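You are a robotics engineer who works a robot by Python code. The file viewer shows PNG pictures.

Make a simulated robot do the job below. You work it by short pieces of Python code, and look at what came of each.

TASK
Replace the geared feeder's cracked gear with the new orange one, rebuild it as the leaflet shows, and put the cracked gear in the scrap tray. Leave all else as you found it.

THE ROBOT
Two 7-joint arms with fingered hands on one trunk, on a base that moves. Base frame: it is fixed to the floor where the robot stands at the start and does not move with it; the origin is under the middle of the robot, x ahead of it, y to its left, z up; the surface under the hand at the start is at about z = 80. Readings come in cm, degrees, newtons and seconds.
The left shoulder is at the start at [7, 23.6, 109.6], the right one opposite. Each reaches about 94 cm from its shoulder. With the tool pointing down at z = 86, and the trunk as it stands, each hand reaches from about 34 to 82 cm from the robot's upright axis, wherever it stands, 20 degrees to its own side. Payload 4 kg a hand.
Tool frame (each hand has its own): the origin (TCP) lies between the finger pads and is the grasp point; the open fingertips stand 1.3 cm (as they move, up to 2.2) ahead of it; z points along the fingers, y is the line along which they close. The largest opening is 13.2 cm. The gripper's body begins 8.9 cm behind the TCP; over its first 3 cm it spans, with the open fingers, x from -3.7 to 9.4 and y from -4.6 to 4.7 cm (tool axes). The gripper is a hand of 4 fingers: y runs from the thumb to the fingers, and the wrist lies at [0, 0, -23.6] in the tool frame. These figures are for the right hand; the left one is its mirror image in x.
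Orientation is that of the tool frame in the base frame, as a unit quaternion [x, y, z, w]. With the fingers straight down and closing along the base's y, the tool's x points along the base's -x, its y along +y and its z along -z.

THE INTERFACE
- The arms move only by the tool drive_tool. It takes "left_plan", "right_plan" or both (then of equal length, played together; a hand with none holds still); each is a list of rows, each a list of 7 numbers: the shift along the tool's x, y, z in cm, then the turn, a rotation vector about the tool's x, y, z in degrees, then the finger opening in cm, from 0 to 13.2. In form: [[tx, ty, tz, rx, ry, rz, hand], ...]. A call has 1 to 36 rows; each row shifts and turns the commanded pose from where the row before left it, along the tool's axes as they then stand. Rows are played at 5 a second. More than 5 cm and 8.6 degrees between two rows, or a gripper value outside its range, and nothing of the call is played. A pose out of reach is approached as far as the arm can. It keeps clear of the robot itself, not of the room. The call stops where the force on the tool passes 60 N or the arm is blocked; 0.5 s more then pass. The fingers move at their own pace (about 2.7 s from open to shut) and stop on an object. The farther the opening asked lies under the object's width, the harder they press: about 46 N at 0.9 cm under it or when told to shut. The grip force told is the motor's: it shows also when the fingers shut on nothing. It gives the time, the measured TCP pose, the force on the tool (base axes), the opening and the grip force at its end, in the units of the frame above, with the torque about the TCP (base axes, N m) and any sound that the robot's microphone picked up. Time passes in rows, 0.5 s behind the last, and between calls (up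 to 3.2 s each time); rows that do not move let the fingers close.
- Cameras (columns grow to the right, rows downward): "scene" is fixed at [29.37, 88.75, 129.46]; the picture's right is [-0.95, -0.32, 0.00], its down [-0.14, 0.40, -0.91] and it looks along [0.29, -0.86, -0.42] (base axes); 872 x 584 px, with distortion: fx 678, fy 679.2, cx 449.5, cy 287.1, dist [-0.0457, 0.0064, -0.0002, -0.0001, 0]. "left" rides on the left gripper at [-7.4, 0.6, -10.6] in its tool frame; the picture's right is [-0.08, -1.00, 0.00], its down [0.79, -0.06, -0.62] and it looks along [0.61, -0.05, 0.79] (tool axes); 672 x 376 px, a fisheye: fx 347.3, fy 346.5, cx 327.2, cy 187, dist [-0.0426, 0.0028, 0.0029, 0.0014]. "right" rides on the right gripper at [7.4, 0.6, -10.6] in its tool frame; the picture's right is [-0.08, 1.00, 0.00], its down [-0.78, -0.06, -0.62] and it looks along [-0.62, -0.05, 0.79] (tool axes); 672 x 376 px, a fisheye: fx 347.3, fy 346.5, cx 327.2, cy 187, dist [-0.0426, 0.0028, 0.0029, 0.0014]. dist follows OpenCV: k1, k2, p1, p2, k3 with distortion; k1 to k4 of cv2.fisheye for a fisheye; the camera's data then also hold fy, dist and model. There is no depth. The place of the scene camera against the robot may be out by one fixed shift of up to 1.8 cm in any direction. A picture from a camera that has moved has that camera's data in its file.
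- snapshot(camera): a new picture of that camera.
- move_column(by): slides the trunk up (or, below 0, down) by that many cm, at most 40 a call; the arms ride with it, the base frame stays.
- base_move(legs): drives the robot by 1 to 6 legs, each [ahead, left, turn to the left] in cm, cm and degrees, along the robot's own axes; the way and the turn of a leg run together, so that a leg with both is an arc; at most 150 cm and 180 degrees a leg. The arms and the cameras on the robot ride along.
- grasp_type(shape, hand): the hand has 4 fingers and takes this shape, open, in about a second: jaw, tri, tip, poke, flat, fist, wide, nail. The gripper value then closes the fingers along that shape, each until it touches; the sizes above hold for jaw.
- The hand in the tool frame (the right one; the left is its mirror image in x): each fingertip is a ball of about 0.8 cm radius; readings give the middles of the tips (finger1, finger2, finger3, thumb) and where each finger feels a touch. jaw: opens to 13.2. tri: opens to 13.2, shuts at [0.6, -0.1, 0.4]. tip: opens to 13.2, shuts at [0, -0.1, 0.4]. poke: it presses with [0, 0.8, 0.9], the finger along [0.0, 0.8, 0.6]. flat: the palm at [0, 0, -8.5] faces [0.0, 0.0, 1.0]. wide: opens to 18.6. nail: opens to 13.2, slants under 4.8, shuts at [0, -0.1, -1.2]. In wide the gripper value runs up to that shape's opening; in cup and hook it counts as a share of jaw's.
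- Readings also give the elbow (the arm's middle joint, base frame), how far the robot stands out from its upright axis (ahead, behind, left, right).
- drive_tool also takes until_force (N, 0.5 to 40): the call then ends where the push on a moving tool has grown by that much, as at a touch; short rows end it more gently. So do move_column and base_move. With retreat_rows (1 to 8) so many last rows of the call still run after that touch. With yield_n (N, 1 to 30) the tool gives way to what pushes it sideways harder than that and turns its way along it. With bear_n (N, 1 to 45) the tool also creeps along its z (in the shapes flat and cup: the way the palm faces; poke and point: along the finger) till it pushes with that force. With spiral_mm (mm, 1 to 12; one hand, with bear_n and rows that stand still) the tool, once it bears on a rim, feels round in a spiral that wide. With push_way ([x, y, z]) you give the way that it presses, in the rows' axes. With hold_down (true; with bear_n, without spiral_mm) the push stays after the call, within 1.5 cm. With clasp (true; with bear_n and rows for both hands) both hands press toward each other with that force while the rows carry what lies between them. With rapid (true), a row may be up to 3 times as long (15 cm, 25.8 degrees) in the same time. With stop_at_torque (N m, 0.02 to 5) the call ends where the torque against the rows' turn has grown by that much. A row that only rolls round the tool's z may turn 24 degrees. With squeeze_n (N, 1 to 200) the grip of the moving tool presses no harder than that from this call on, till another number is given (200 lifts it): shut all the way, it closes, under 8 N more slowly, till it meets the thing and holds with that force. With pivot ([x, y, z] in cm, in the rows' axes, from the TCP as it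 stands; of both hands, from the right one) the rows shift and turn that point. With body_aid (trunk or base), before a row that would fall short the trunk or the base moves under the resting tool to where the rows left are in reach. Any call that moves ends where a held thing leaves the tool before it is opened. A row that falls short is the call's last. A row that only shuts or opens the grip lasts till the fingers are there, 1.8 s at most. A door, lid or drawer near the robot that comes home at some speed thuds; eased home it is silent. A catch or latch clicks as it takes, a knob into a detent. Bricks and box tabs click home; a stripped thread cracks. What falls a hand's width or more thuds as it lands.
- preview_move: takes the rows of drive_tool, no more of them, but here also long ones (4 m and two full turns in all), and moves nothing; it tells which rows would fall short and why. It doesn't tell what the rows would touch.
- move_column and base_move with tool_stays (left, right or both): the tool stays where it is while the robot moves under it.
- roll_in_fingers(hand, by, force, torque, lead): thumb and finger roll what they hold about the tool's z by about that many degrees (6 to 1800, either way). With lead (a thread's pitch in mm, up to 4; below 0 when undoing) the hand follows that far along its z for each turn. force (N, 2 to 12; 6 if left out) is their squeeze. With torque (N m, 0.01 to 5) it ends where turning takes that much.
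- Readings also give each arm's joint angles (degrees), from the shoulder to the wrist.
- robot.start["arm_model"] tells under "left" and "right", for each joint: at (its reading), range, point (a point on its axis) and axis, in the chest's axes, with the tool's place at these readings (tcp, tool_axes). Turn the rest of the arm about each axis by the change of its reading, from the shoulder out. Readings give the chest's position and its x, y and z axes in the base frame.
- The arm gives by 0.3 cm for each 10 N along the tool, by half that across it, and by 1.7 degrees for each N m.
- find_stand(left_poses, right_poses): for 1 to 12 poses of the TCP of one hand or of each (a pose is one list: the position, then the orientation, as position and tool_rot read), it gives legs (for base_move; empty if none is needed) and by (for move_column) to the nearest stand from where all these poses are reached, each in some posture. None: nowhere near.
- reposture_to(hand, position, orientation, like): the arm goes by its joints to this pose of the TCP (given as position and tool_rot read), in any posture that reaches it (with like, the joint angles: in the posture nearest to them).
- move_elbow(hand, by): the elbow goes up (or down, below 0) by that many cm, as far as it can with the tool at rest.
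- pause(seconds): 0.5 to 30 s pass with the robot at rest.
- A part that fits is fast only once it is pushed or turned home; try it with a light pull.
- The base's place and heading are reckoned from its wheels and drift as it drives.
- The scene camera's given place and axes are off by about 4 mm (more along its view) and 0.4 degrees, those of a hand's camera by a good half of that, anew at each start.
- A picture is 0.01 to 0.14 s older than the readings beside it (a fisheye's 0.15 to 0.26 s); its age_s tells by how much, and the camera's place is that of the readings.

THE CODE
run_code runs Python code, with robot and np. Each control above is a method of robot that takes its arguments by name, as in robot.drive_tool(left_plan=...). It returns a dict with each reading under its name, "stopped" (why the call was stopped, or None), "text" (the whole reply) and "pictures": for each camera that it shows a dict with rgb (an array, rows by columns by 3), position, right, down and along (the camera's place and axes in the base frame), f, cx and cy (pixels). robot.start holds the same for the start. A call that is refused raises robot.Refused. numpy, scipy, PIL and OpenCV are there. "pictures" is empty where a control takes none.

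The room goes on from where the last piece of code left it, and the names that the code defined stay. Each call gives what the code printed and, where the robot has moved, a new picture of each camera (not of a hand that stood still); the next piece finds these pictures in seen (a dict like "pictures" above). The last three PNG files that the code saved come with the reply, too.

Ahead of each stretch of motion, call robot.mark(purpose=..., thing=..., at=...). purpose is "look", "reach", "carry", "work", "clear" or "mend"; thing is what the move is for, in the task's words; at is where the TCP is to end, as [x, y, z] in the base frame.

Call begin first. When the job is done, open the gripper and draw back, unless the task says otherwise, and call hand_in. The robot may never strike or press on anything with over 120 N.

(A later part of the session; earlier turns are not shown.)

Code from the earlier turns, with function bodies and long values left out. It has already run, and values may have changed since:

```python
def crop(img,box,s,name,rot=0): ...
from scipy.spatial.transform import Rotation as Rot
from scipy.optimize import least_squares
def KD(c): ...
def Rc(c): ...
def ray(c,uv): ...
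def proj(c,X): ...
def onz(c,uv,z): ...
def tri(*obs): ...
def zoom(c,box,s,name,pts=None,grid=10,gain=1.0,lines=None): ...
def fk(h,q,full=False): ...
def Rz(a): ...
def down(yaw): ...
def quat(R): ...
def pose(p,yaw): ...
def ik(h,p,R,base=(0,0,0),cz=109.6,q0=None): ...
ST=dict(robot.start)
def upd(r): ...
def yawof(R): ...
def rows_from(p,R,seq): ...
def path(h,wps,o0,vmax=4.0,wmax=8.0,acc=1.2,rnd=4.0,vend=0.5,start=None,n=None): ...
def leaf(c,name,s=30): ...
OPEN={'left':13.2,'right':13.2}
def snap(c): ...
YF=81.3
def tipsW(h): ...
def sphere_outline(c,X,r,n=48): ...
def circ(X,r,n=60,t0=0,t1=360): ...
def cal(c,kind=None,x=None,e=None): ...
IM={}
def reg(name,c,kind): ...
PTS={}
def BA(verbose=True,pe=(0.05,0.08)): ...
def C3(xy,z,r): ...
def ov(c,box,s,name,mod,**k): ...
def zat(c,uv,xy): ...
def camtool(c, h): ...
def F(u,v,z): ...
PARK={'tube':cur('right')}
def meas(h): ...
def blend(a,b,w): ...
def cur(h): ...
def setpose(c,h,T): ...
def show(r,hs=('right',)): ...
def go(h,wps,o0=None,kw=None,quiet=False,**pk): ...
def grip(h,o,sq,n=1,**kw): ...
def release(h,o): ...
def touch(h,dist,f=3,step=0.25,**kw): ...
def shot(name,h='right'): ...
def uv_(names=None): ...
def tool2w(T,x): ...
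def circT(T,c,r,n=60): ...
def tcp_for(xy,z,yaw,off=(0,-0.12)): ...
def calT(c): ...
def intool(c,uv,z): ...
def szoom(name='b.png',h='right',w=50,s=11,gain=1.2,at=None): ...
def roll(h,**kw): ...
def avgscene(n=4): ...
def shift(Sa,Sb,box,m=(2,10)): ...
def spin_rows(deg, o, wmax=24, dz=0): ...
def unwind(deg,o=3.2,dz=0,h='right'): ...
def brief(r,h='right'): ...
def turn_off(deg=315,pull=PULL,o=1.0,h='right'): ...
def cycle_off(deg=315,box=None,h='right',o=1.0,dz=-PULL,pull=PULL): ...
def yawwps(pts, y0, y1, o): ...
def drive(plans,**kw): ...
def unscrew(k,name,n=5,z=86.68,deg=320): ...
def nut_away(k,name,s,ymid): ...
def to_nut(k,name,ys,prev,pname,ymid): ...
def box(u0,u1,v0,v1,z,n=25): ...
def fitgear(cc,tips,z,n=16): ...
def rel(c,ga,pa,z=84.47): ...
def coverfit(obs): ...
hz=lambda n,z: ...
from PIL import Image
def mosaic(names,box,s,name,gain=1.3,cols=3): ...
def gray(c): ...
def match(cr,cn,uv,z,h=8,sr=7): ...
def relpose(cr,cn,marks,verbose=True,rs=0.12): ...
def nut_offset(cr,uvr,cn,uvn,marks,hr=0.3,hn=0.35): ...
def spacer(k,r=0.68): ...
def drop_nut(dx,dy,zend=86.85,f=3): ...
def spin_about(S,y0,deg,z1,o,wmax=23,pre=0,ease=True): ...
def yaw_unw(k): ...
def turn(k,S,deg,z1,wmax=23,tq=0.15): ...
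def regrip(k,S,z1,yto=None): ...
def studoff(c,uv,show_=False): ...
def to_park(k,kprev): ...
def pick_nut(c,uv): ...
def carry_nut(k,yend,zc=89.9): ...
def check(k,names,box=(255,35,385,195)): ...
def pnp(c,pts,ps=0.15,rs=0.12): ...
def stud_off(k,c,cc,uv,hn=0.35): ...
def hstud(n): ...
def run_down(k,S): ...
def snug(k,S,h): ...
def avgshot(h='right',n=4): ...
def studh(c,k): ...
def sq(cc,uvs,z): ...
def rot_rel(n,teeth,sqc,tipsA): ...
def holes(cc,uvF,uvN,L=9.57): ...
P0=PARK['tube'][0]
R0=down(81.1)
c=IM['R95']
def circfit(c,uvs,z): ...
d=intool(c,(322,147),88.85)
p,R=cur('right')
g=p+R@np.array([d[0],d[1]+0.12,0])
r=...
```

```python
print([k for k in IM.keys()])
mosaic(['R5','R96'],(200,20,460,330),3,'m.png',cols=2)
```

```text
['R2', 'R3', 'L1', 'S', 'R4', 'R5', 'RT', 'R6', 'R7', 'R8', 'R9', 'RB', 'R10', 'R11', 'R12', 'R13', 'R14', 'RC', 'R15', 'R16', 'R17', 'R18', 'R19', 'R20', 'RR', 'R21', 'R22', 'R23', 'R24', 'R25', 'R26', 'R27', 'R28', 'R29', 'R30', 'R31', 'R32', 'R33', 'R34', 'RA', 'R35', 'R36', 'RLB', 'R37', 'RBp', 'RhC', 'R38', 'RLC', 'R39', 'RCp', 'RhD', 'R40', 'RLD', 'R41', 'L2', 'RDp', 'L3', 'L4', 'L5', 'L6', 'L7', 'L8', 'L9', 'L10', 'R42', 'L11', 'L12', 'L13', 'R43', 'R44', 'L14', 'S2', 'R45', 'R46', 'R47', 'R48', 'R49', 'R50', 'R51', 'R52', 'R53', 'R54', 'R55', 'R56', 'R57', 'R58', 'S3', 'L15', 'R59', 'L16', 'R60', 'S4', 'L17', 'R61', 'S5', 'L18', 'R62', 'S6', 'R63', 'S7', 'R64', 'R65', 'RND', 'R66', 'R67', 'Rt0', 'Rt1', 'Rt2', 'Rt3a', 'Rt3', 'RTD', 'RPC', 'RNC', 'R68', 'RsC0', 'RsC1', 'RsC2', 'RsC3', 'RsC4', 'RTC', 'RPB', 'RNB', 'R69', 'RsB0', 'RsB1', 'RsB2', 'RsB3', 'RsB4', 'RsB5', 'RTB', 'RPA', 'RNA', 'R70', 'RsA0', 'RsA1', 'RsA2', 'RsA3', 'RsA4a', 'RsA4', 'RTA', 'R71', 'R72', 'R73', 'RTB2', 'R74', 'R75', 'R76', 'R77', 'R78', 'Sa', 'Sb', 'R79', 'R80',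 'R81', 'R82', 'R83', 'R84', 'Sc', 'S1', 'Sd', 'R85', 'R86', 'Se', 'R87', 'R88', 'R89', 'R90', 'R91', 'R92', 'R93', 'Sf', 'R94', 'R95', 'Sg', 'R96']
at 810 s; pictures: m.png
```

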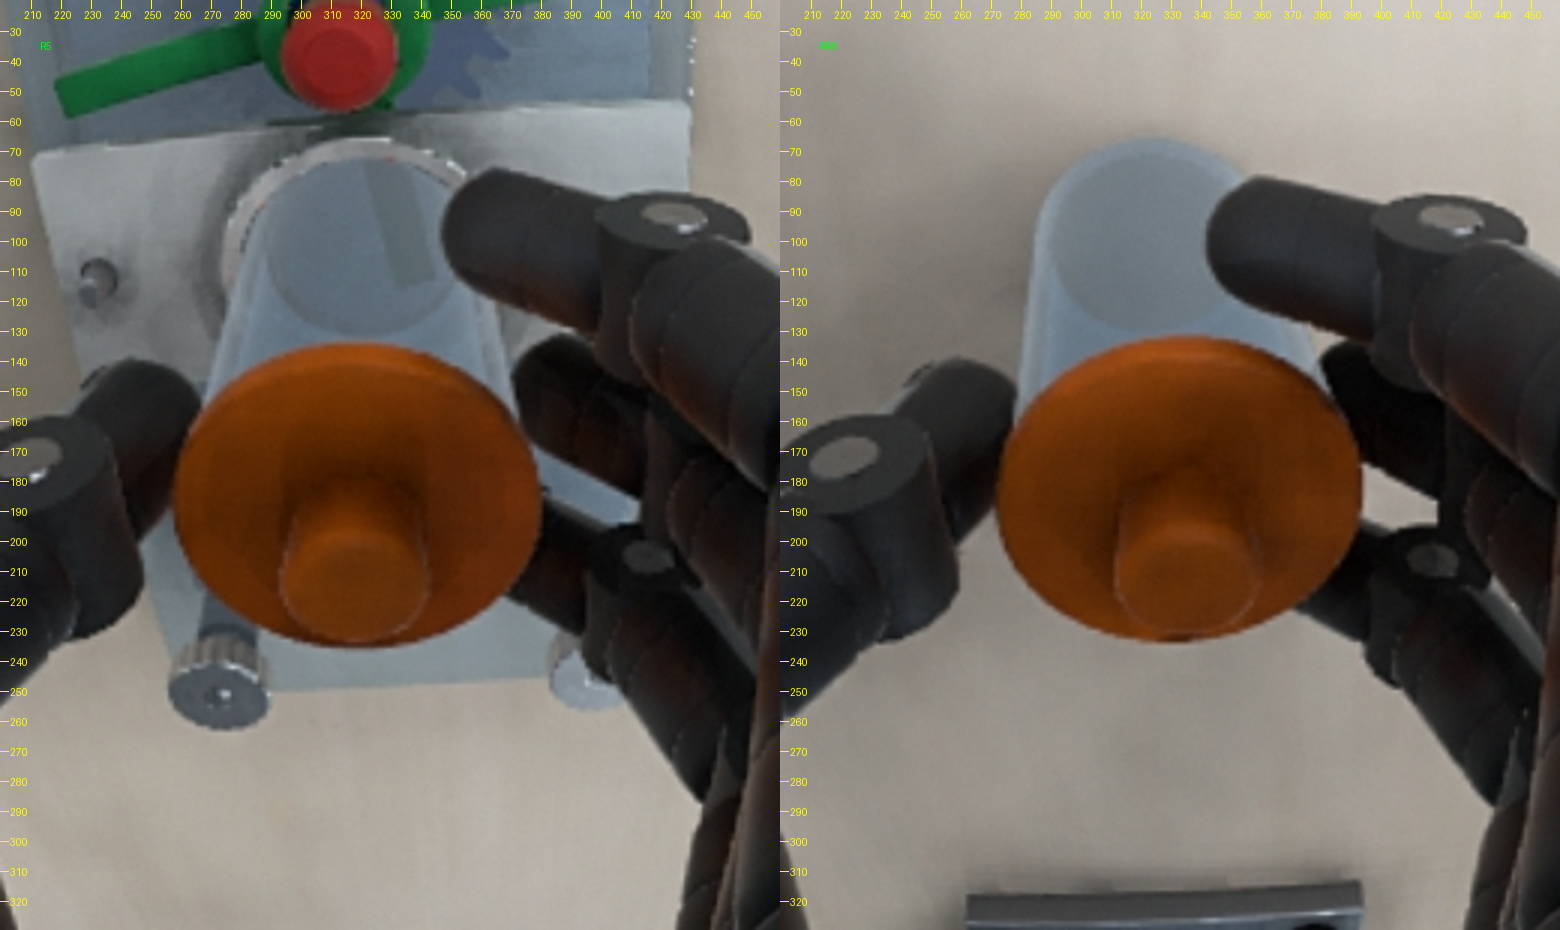

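```python
Image.fromarray(IM['R96']['rgb']).resize((1344,752),Image.BICUBIC).save('a.png')
c=snap('scene'); Image.fromarray(c['rgb']).resize((1744,1168),Image.BICUBIC).save('b.png')
print(ST['right_fingertips'], ST['right_position'])
```

```text
[[2.3, 1.56, 0.28], [0.03, 2.8, 0.59], [-2.32, 1.76, 0.4], [-0.01, -2.37, 0.31]] [33.47, -40.65, 85.95]
at 810 s; pictures: a.png, b.png
```

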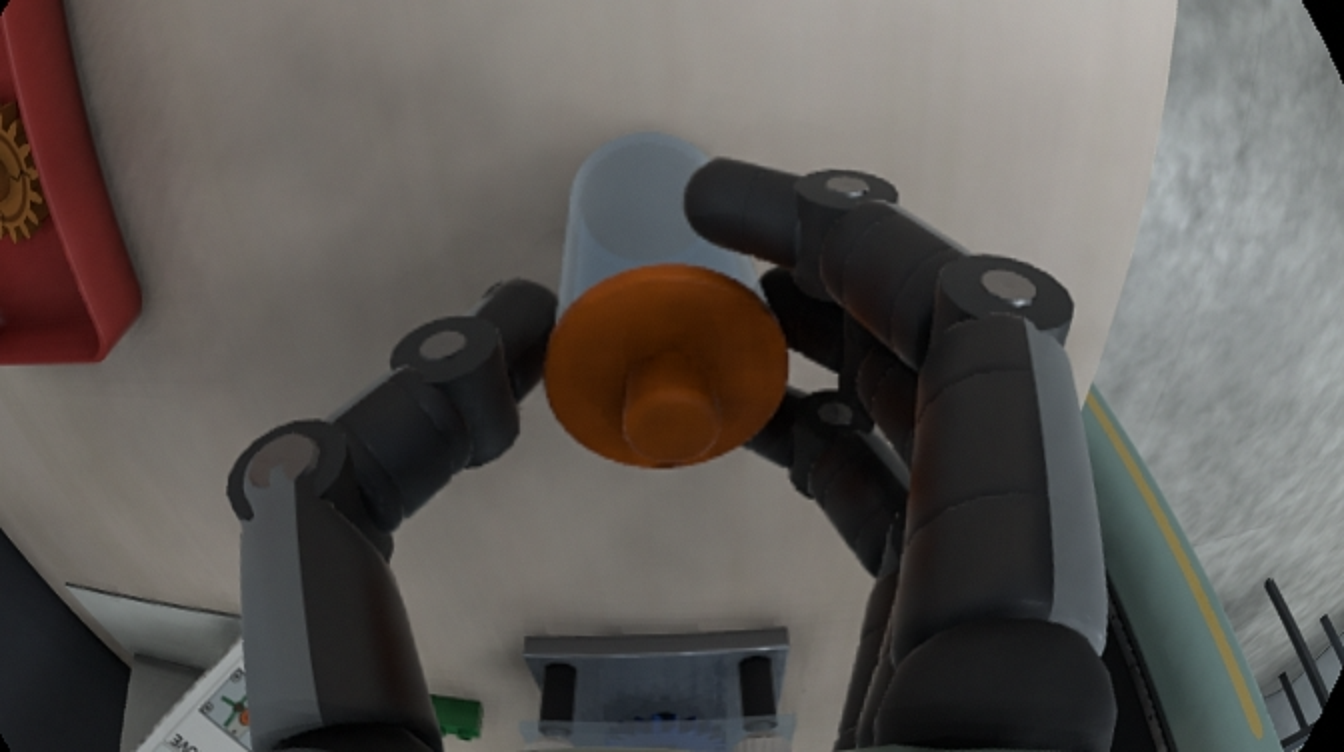

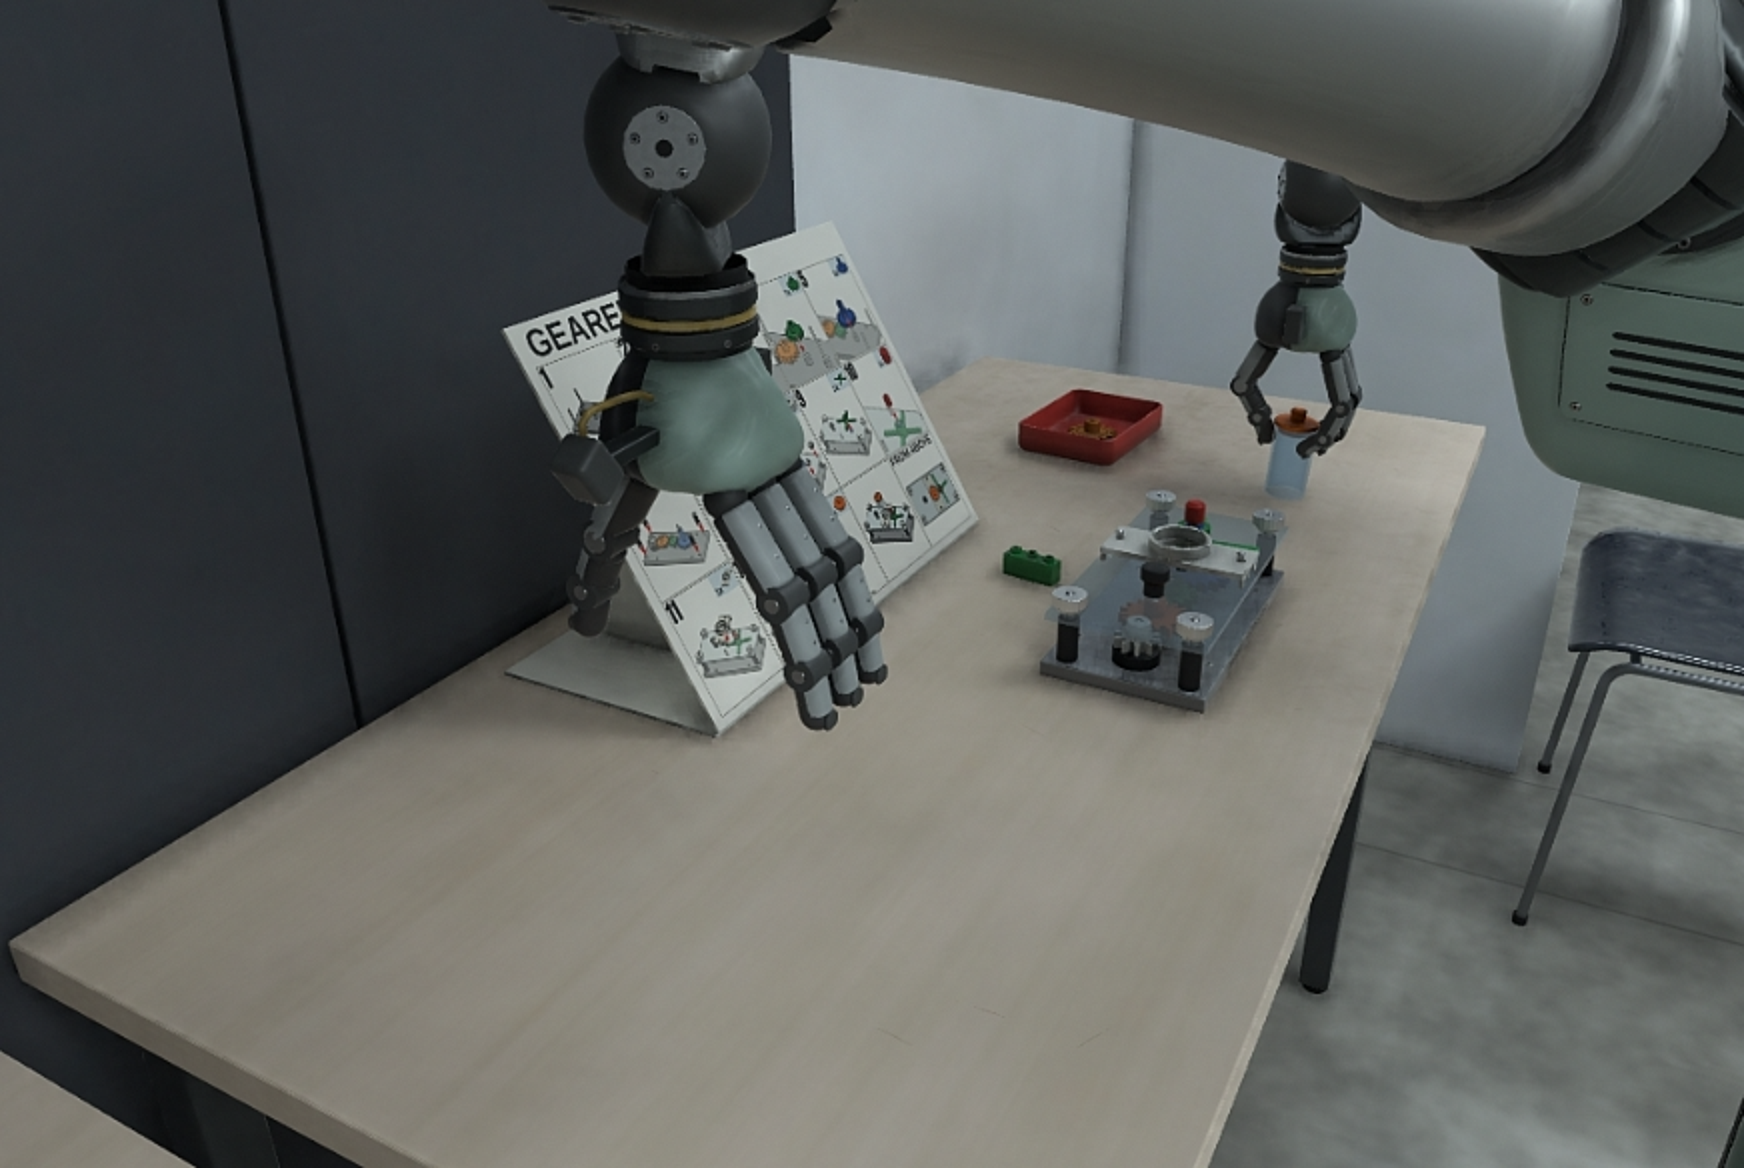

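```python
p,R=cur('right')
robot.mark(purpose='carry',thing='clear tube with orange lid',at=[39.4,-8.8,92.4])
r=go('right',[(p+[0,0,3.0],R,2.4,1.2),(p+[0.8,4.5,8.0],R,2.4,2.0)],vmax=2.0,acc=0.5,rnd=2.0,vend=0.8)
r=upd(robot.pause(0.5)) if False else r
c=shot('R97'); print(ST['right_fingertips'])
mosaic(['R96','R97'],(200,20,460,330),3,'m.png',cols=2)
```

```text
t 812.5 stopped: None
  right [ 34.07 -36.14  93.9 ] yaw 81.4 | cmd [ 34.19 -36.18  94.01] 81.2 [ 0.06 -0.07] F [-0.7, 0.0, 0.1] T [0.02, 0.02, -0.03] open 3.07 grip 13.7
   q [117.0, 63.8, -122.4, 113.5, -78.1, 7.2, -56.9] tips [[2.4, 1.53, 0.27], [0.03, 2.8, 0.59], [-2.32, 1.76, 0.4], [-0.01, -2.37, 0.31]]
    right_touch [[1.68, 1.09, 0.29], [-0.03, 2.28, 0.56], [-1.66, 1.41, 0.23], [-0.06, -1.71, 0.32]]
[[2.4, 1.53, 0.27], [0.03, 2.8, 0.59], [-2.32, 1.76, 0.4], [-0.01, -2.37, 0.31]]
at 813 s; pictures: scene, right, m.png
```

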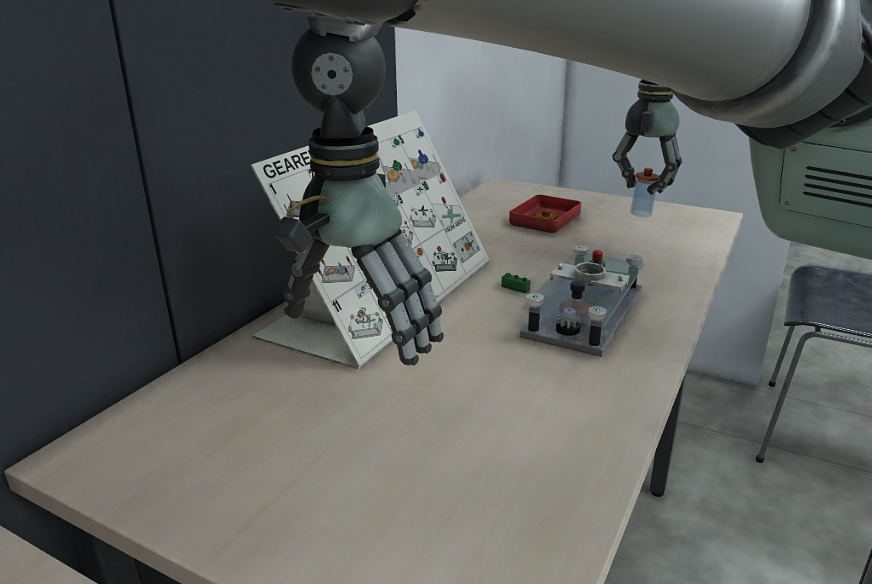

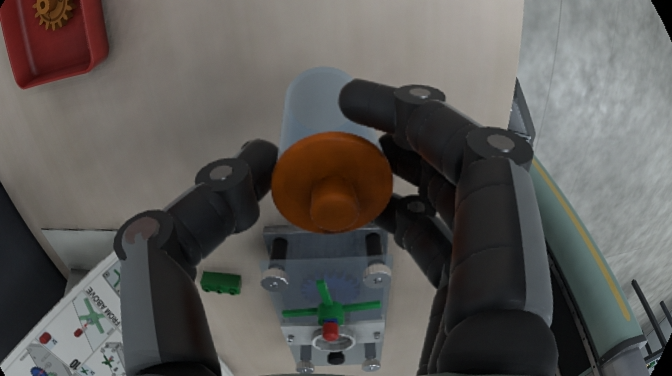

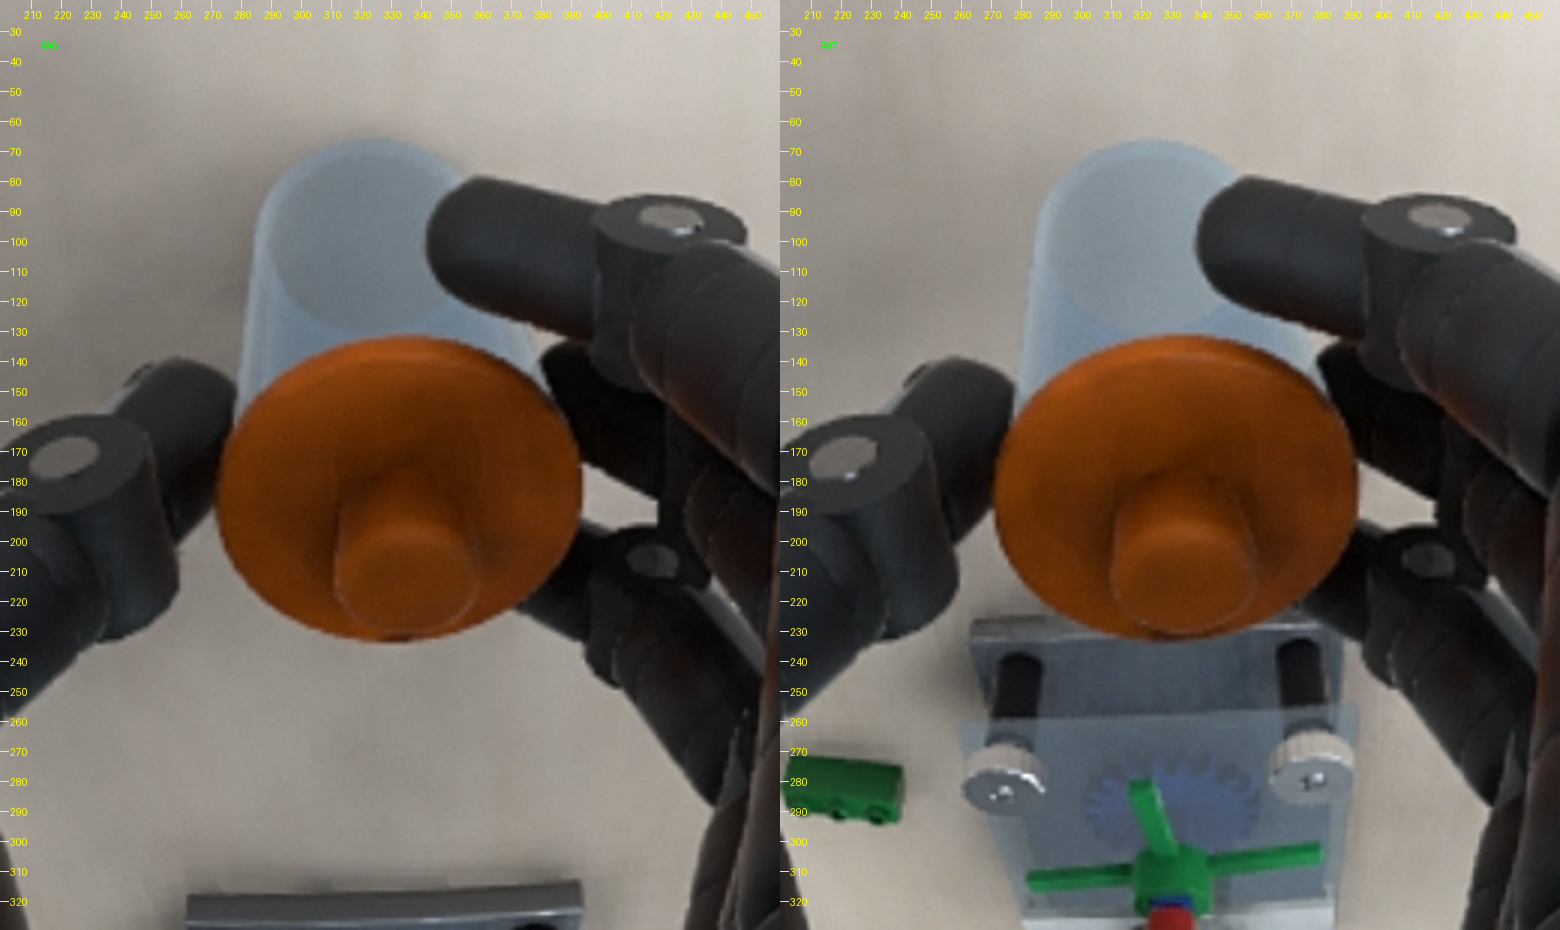

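```python
zoom(IM['R97'],(260,55,410,245),6,'a.png',gain=1.3)
zoom(IM['R5'],(245,55,395,245),6,'b.png',gain=1.3)
print(IM['R5'].keys())
```

```text
dict_keys(['position', 'right', 'down', 'along', 'f', 'cx', 'cy', 'fy', 'dist', 'model', 'age_s', 'rgb', 'kind'])
at 813 s; pictures: a.png, b.png
```

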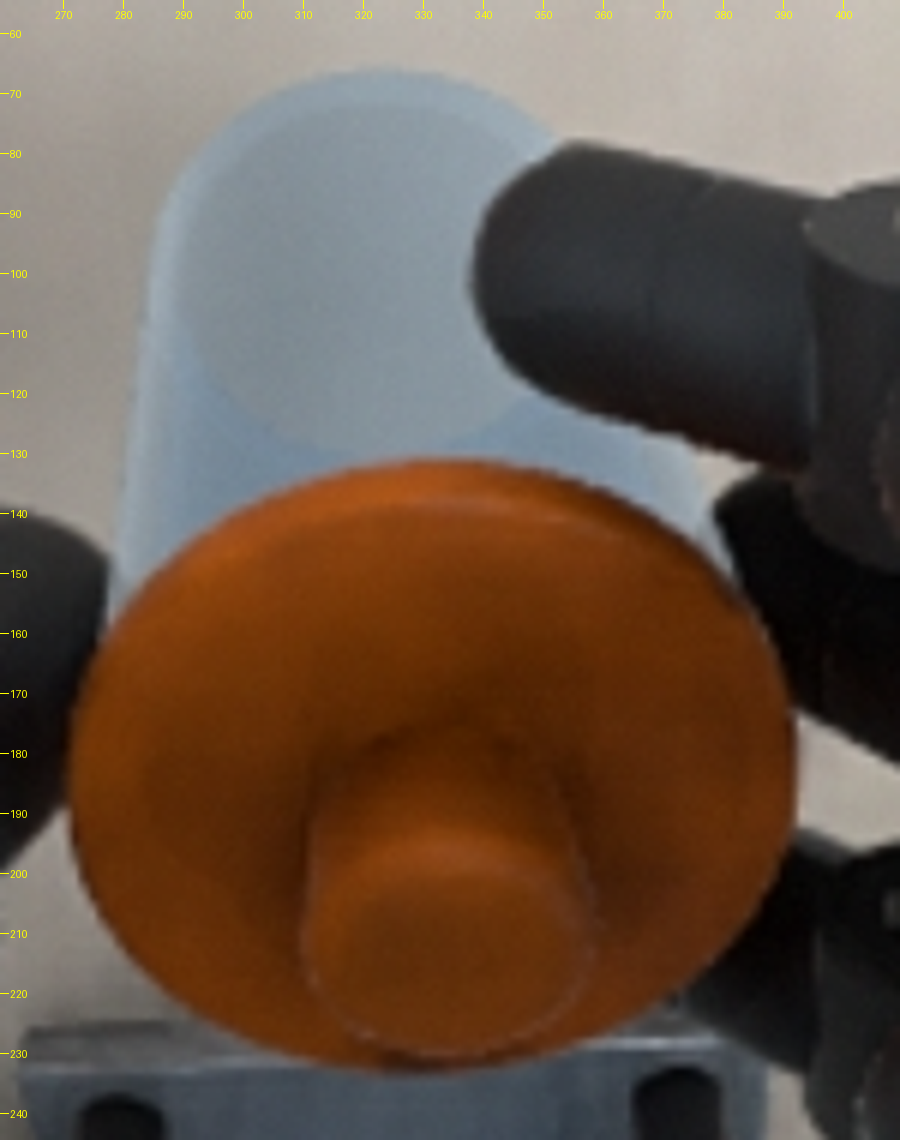

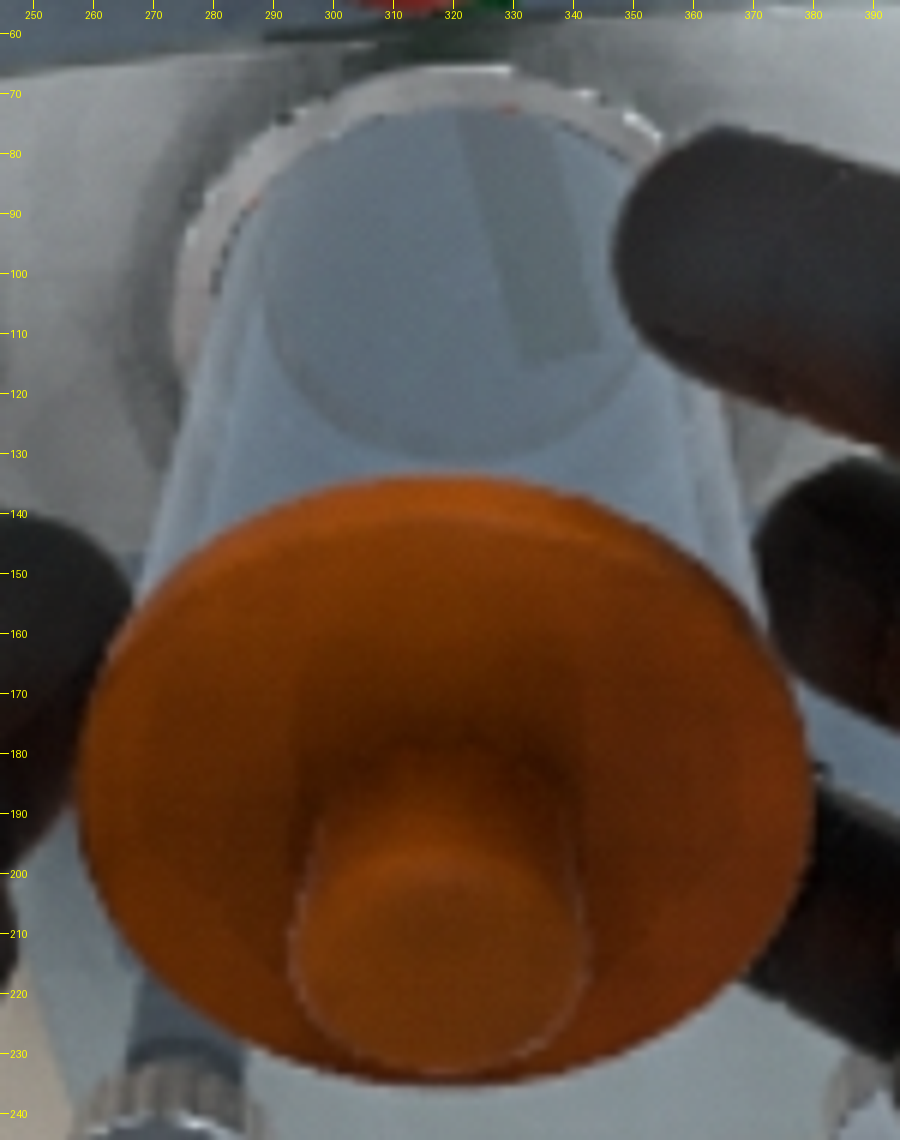

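```python
c=IM['R97']; T=c['tool']; print(T[0])
def px(P,x0,y0=55,s=6): return [(x0+a/s-.5,y0+b/s-.5) for a,b in P]
def cf(P,tz): 
    q,rad=circfit(c,P,T[0][2]-tz); return np.round(q,3),round(rad,3)
botO=px([(380,66),(300,82),(235,118),(180,180),(155,240),(460,78),(520,112),(552,142)],260)
botI=px([(380,103),(300,118),(240,152),(196,215),(180,280),(198,355),(250,415),(320,447),(400,450),(480,428),(515,400),(460,114),(520,150)],260)
lid=px([(70,770),(80,690),(76,840),(120,950),(200,1025),(320,1065),(430,1075),(560,1055),(680,985),(760,890),(797,770),(785,680),(440,497),(550,510),(660,550),(330,510),(240,548)],260)
knob=px([(303,945),(320,1000),(380,1045),(450,1057),(530,1035),(580,985),(594,930),(570,890),(450,862),(340,890)],260)
for tz in (5.8,6.0,6.2): print('botO',cf(botO,tz),'botI',cf(botI,tz))
for tz in (-1.2,-1.5,-1.8): print('lid',cf(lid,tz))
for tz in (-2.4,-2.7,-3.0): print('knob',cf(knob,tz))
botI5=px([(260,270),(280,360),(330,420),(400,452),(470,460),(550,442),(620,395),(290,205)],245)
lid5=px([(76,790),(90,700),(88,880),(140,975),(230,1045),(340,1078),(450,1089),(580,1070),(700,1010),(785,910),(815,800),(800,710),(450,520),(570,533),(680,575),(330,535),(240,575)],245)
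knob5=px([(292,950),(308,1010),(370,1060),(440,1075),(520,1055),(572,1005),(588,945),(565,905),(440,878),(330,905)],245)
print('R5'); print(cf(botI5,6.0),cf(lid5,-1.5),cf(knob5,-2.7))
```

```text
[ 34.16 -36.17  94.  ]
botO (array([-0.1 , -0.02,  5.8 ]), np.float64(1.949)) botI (array([-0.14, -0.06,  5.8 ]), np.float64(1.693))
botO (array([-0.19, -0.03,  6.  ]), np.float64(1.973)) botI (array([-0.22, -0.07,  6.  ]), np.float64(1.714))
botO (array([-0.28, -0.04,  6.2 ]), np.float64(1.997)) botI (array([-0.31, -0.07,  6.2 ]), np.float64(1.734))
lid (array([-0.44,  0.32, -1.2 ]), np.float64(2.157))
lid (array([-0.2 ,  0.33, -1.5 ]), np.float64(2.089))
lid (array([ 0.04,  0.34, -1.8 ]), np.float64(2.021))
knob (array([-0.47,  0.41, -2.4 ]), np.float64(0.762))
knob (array([-0.2 ,  0.42, -2.7 ]), np.float64(0.734))
knob (array([ 0.08,  0.43, -3.  ]), np.float64(0.707))
R5
(array([-0.3 , -0.14,  6.  ]), np.float64(1.722)) (array([-0.31, -0.12, -1.5 ]), np.float64(2.115)) (array([-0.28, -0.1 , -2.7 ]), np.float64(0.753))
at 813 s; pictures: none, as the robot has not moved
```

```python
TB=np.array([-0.2,-0.05,6.0])
RT_=down(YF)@Rot.from_euler('x',-2.9,degrees=True).as_matrix()
print(RT_@np.array([0,-0.47,8.7]))
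ring=np.array([39.6,-8.73])
def tcp_for(xy,zb): return np.r_[xy,zb]-RT_@TB
p,R=cur('right')
a=tcp_for([37.0,-26.0],90.6); b=tcp_for(ring,90.6); e=tcp_for(ring,88.2)
print(a,b,e)
r=go('right',[(a,RT_,2.4,3.0),(b,RT_,2.4,3.0),(e,RT_,2.4,1.0)],vmax=3.0,acc=0.6,rnd=1.6,vend=0.4)
r=upd(robot.pause(seconds=0.5))
c=shot('R98')
zoom(c,(200,20,460,330),4,'a.png',gain=1.3)
IM['Sx']=avgscene()
```

```text
[ 0.03 -0.   -8.71]
[ 37.22 -26.24  96.59] [39.82 -8.97 96.59] [39.82 -8.97 94.19]
t 816.6 stopped: None
  right [39.89 -8.99 94.15] yaw 81.2 | cmd [39.83 -8.97 94.19] 81.3 [-2.86  0.44] F [-0.5, 0.7, 0.4] T [0.05, 0.01, 0.01] open 2.82 grip 14.2
   q [111.2, 25.5, -112.0, 122.1, -69.8, 12.3, -9.4] tips [[2.4, 1.53, 0.27], [0.03, 2.8, 0.59], [-2.32, 1.78, 0.36], [0.01, -2.41, 0.39]]
    right_touch [[1.73, 1.12, 0.33], [-0.15, 2.2, 0.66], [-1.78, 1.42, 0.32], [-0.12, -1.79, 0.41]]
at 817 s; pictures: scene, right, a.png
```

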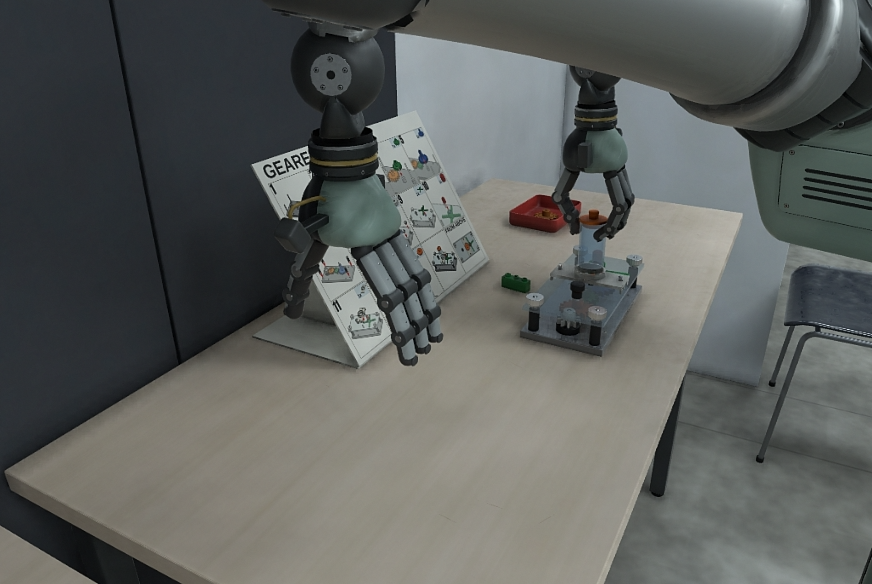

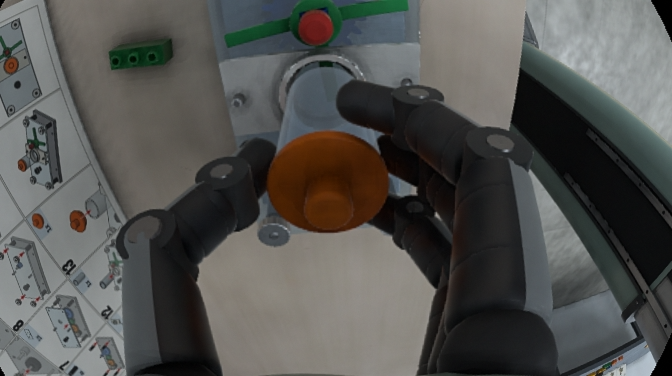

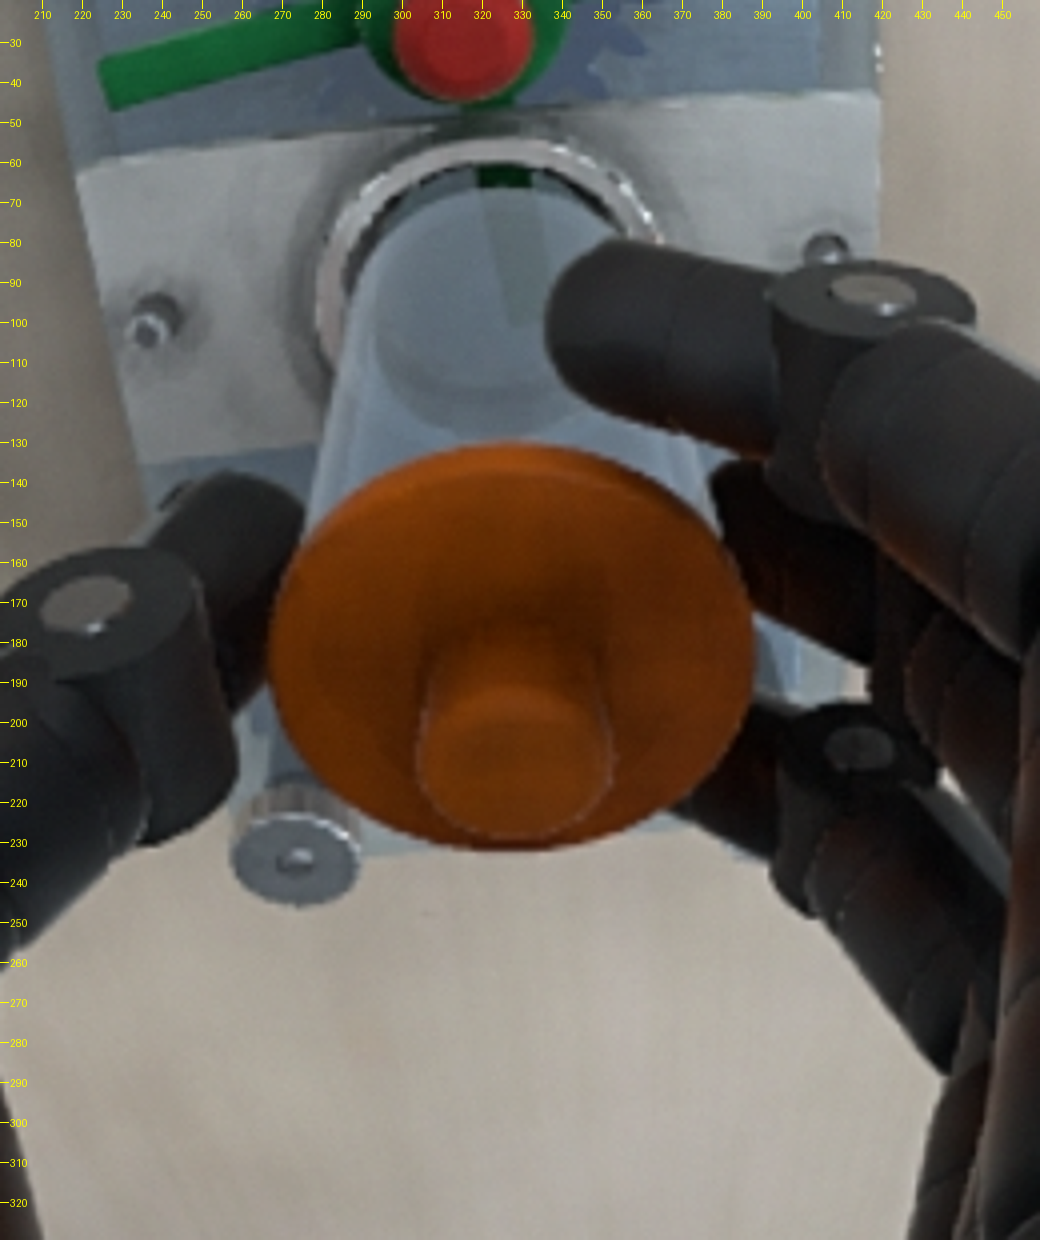

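```python
zoom(IM['R98'],(260,45,410,240),6,'a.png',gain=1.4)
szoom('b.png',w=50,s=8,at=[39.6,-8.7,89.5]) if False else None
uv=proj(cal(IM['Sx'],'scene'),np.array([[39.6,-8.7,89.0]]))[0] if 'kind' in IM['Sx'] else None
print(uv)
mosaic(['Sx','S1'],(550,195,640,300),9,'m.png',cols=2)
```

```text
[589.76 259.29]
at 817 s; pictures: a.png, m.png
```

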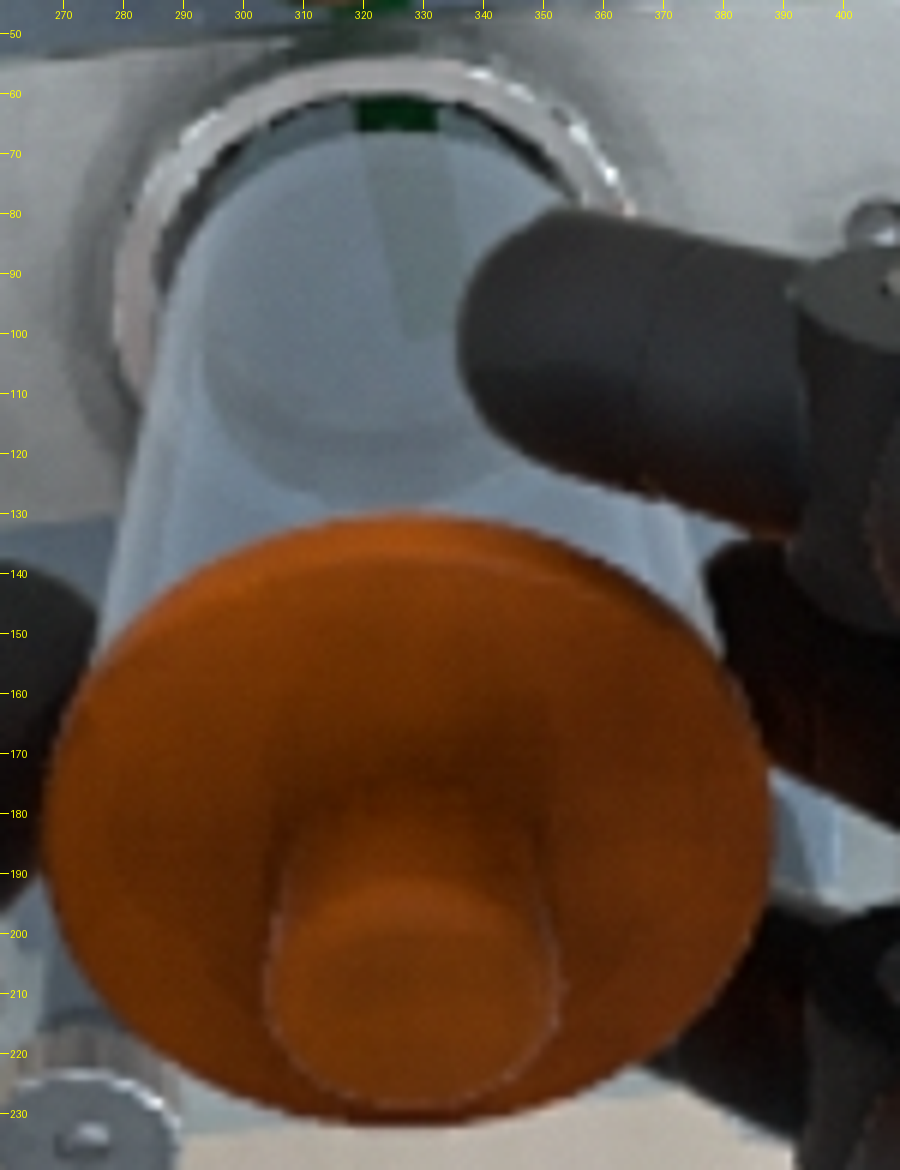

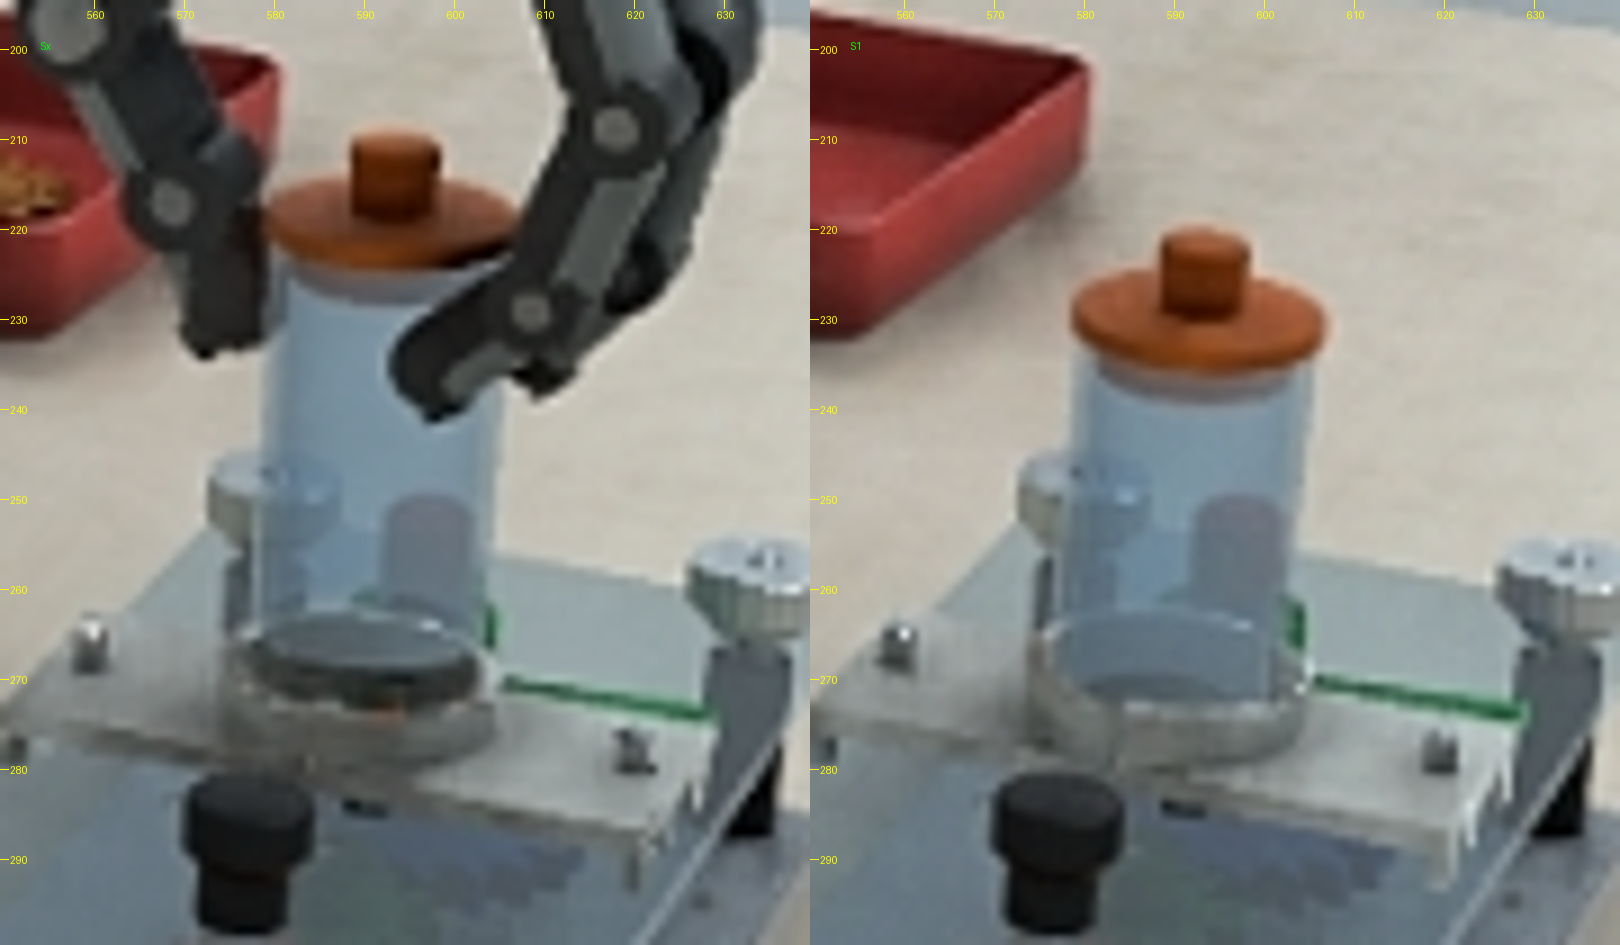

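```python
c=IM['R98']; T=c['tool']; print(T[0])
def cfT(P,tz):
    # circle on a plane of constant tool z
    cc=calT(c); Q=[]
    for uv in P:
        a=onz(cc,np.array(uv,float),80.0); o=np.array(cc['position'])
        at=(a-T[0])@T[1]; ot=(o-T[0])@T[1]; t=(tz-ot[2])/(at[2]-ot[2]); Q.append(ot+t*(at-ot))
    Q=np.array(Q)[:,:2]; s=least_squares(lambda x:np.linalg.norm(Q-x[:2],axis=1)-x[2],np.r_[Q.mean(0),2]); q=np.r_[s.x[:2],tz]
    return np.round(q,3),round(s.x[2],3),np.round(T[0]+T[1]@q,3)
def cfW(P,z):
    Q=onz(calT(c),np.array(P,float),z)[:,:2]; s=least_squares(lambda x:np.linalg.norm(Q-x[:2],axis=1)-x[2],np.r_[Q.mean(0),2]); return np.round(s.x,3)
p6=lambda P:px(P,260,45)
botO=p6([(400,131),(330,141),(260,172),(205,222),(175,275),(470,142),(530,172),(565,198)])
botI=p6([(203,330),(215,400),(260,462),(320,497),(400,508),(470,497),(520,472),(225,250)])
lid=p6([(42,820),(52,735),(50,895),(95,1000),(180,1078),(290,1118),(400,1128),(530,1110),(660,1040),(740,950),(773,830),(762,740),(410,552),(520,563),(630,603),(300,567),(210,605)])
knob=p6([(267,990),(285,1050),(345,1095),(415,1108),(500,1085),(548,1035),(561,980),(538,940),(415,912),(305,940)])
ringI=p6([(400,94),(320,104),(250,134),(190,185),(157,250),(152,290),(470,104),(530,138),(572,182)])
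ringO=p6([(114,310),(118,250),(140,190),(128,385),(190,128),(612,170),(634,212)])
for tz in (5.9,6.0,6.1): print('botO',cfT(botO,tz),'botI',cfT(botI,tz))
print('lid',cfT(lid,-1.5),'knob',cfT(knob,-2.7))
for z in (87.2,87.4,87.6): print(z,'ringI',cfW(ringI,z),'ringO',cfW(ringO,z))
# references on the same bridge: dowel tops
print(PTS['dowF'],PTS['dowN'],PTS['cap'])
print(onz(calT(c),np.array([236.5,102.5]),PTS['dowF'][2]))
```

```text
[39.84 -8.97 94.17]
botO (array([-0.24,  0.1 ,  5.9 ]), np.float64(2.016), array([39.49, -8.67, 88.28])) botI (array([-0.17,  0.11,  5.9 ]), np.float64(1.69), array([39.46, -8.74, 88.28]))
botO (array([-0.29,  0.09,  6.  ]), np.float64(2.028), array([39.49, -8.62, 88.18])) botI (array([-0.21,  0.1 ,  6.  ]), np.float64(1.701), array([39.47, -8.7 , 88.18]))
botO (array([-0.33,  0.09,  6.1 ]), np.float64(2.04), array([39.5 , -8.58, 88.08])) botI (array([-0.26,  0.1 ,  6.1 ]), np.float64(1.711), array([39.48, -8.65, 88.08]))
lid (array([-0.15,  0.19, -1.5 ]), np.float64(2.087), array([39.75, -8.81, 95.68])) knob (array([-0.12,  0.25, -2.7 ]), np.float64(0.737), array([39.74, -8.84, 96.88]))
87.2 ringI [39.57 -8.59  2.13] ringO [39.58 -8.64  2.46]
87.4 ringI [39.56 -8.67  2.11] ringO [39.56 -8.72  2.44]
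87.6 ringI [39.55 -8.76  2.08] ringO [39.55 -8.8   2.41]
[44.31 -9.48 87.2 ] [34.83 -8.1  87.23] [ 39.02 -12.68  88.97]
[44.34 -9.54 87.2 ]
at 817 s; pictures: none, as the robot has not moved
```

```python
TB=np.array([-0.23,0.10,6.0])
RT_=down(YF)@Rot.from_euler('x',-1.2,degrees=True).as_matrix()@Rot.from_euler('y',0.4,degrees=True).as_matrix()
print(RT_@(np.array([-0.23,0.10,6.0])-np.array([-0.12,0.25,-2.7])))
ring=np.array([39.55,-8.69])
p,R=cur('right')
seq=[(tcp_for(ring,87.8),RT_,2.4)]+[(tcp_for(ring,z),RT_,2.4) for z in np.arange(87.6,86.05,-0.2)]
print(seq[0][0],seq[-1][0])
r=drive({'right':rows_from(p,R,seq)},until_force=4.0); show(r,('right',))
r=upd(robot.pause(seconds=0.5)); print(r['right_mean force'] if 'right_mean force' in r else r['right_contact_force'])
c=shot('R99'); IM['Sx']=avgscene()
mosaic(['R99','R5'],(200,20,460,330),3,'a.png',cols=2)
mosaic(['Sx','S1'],(550,195,640,300),9,'m.png',cols=2)
```

```text
[-0.02  0.05 -8.7 ]
[39.74 -8.91 93.8 ] [39.74 -8.91 92.2 ]
t 819.7 stopped: stopped in row 9 (right hand): the force on the tool changed by as much as was asked; the commanded pose now lies on the row's line, as far along as the tool got
  right [39.95 -8.92 92.43] yaw 81.1 | cmd [39.78 -8.91 92.44] 81.3 [-1.23 -0.22] F [0.2, -0.4, 1.1] T [0.0, 0.02, 0.0] open 2.78 grip 14.2
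   q [109.3, 25.3, -113.0, 123.1, -69.0, 7.8, -8.3] tips [[2.27, 1.49, 0.38], [0.03, 2.8, 0.59], [-2.34, 1.68, 0.38], [0.01, -2.41, 0.39]]
    right_touch [[1.62, 1.14, 0.42], [-0.11, 2.16, 0.48], [-1.69, 1.36, 0.27], [-0.06, -1.72, 0.34]]
[0.12, 0.01, 0.23]
at 820 s; pictures: scene, right, a.png, m.png
```

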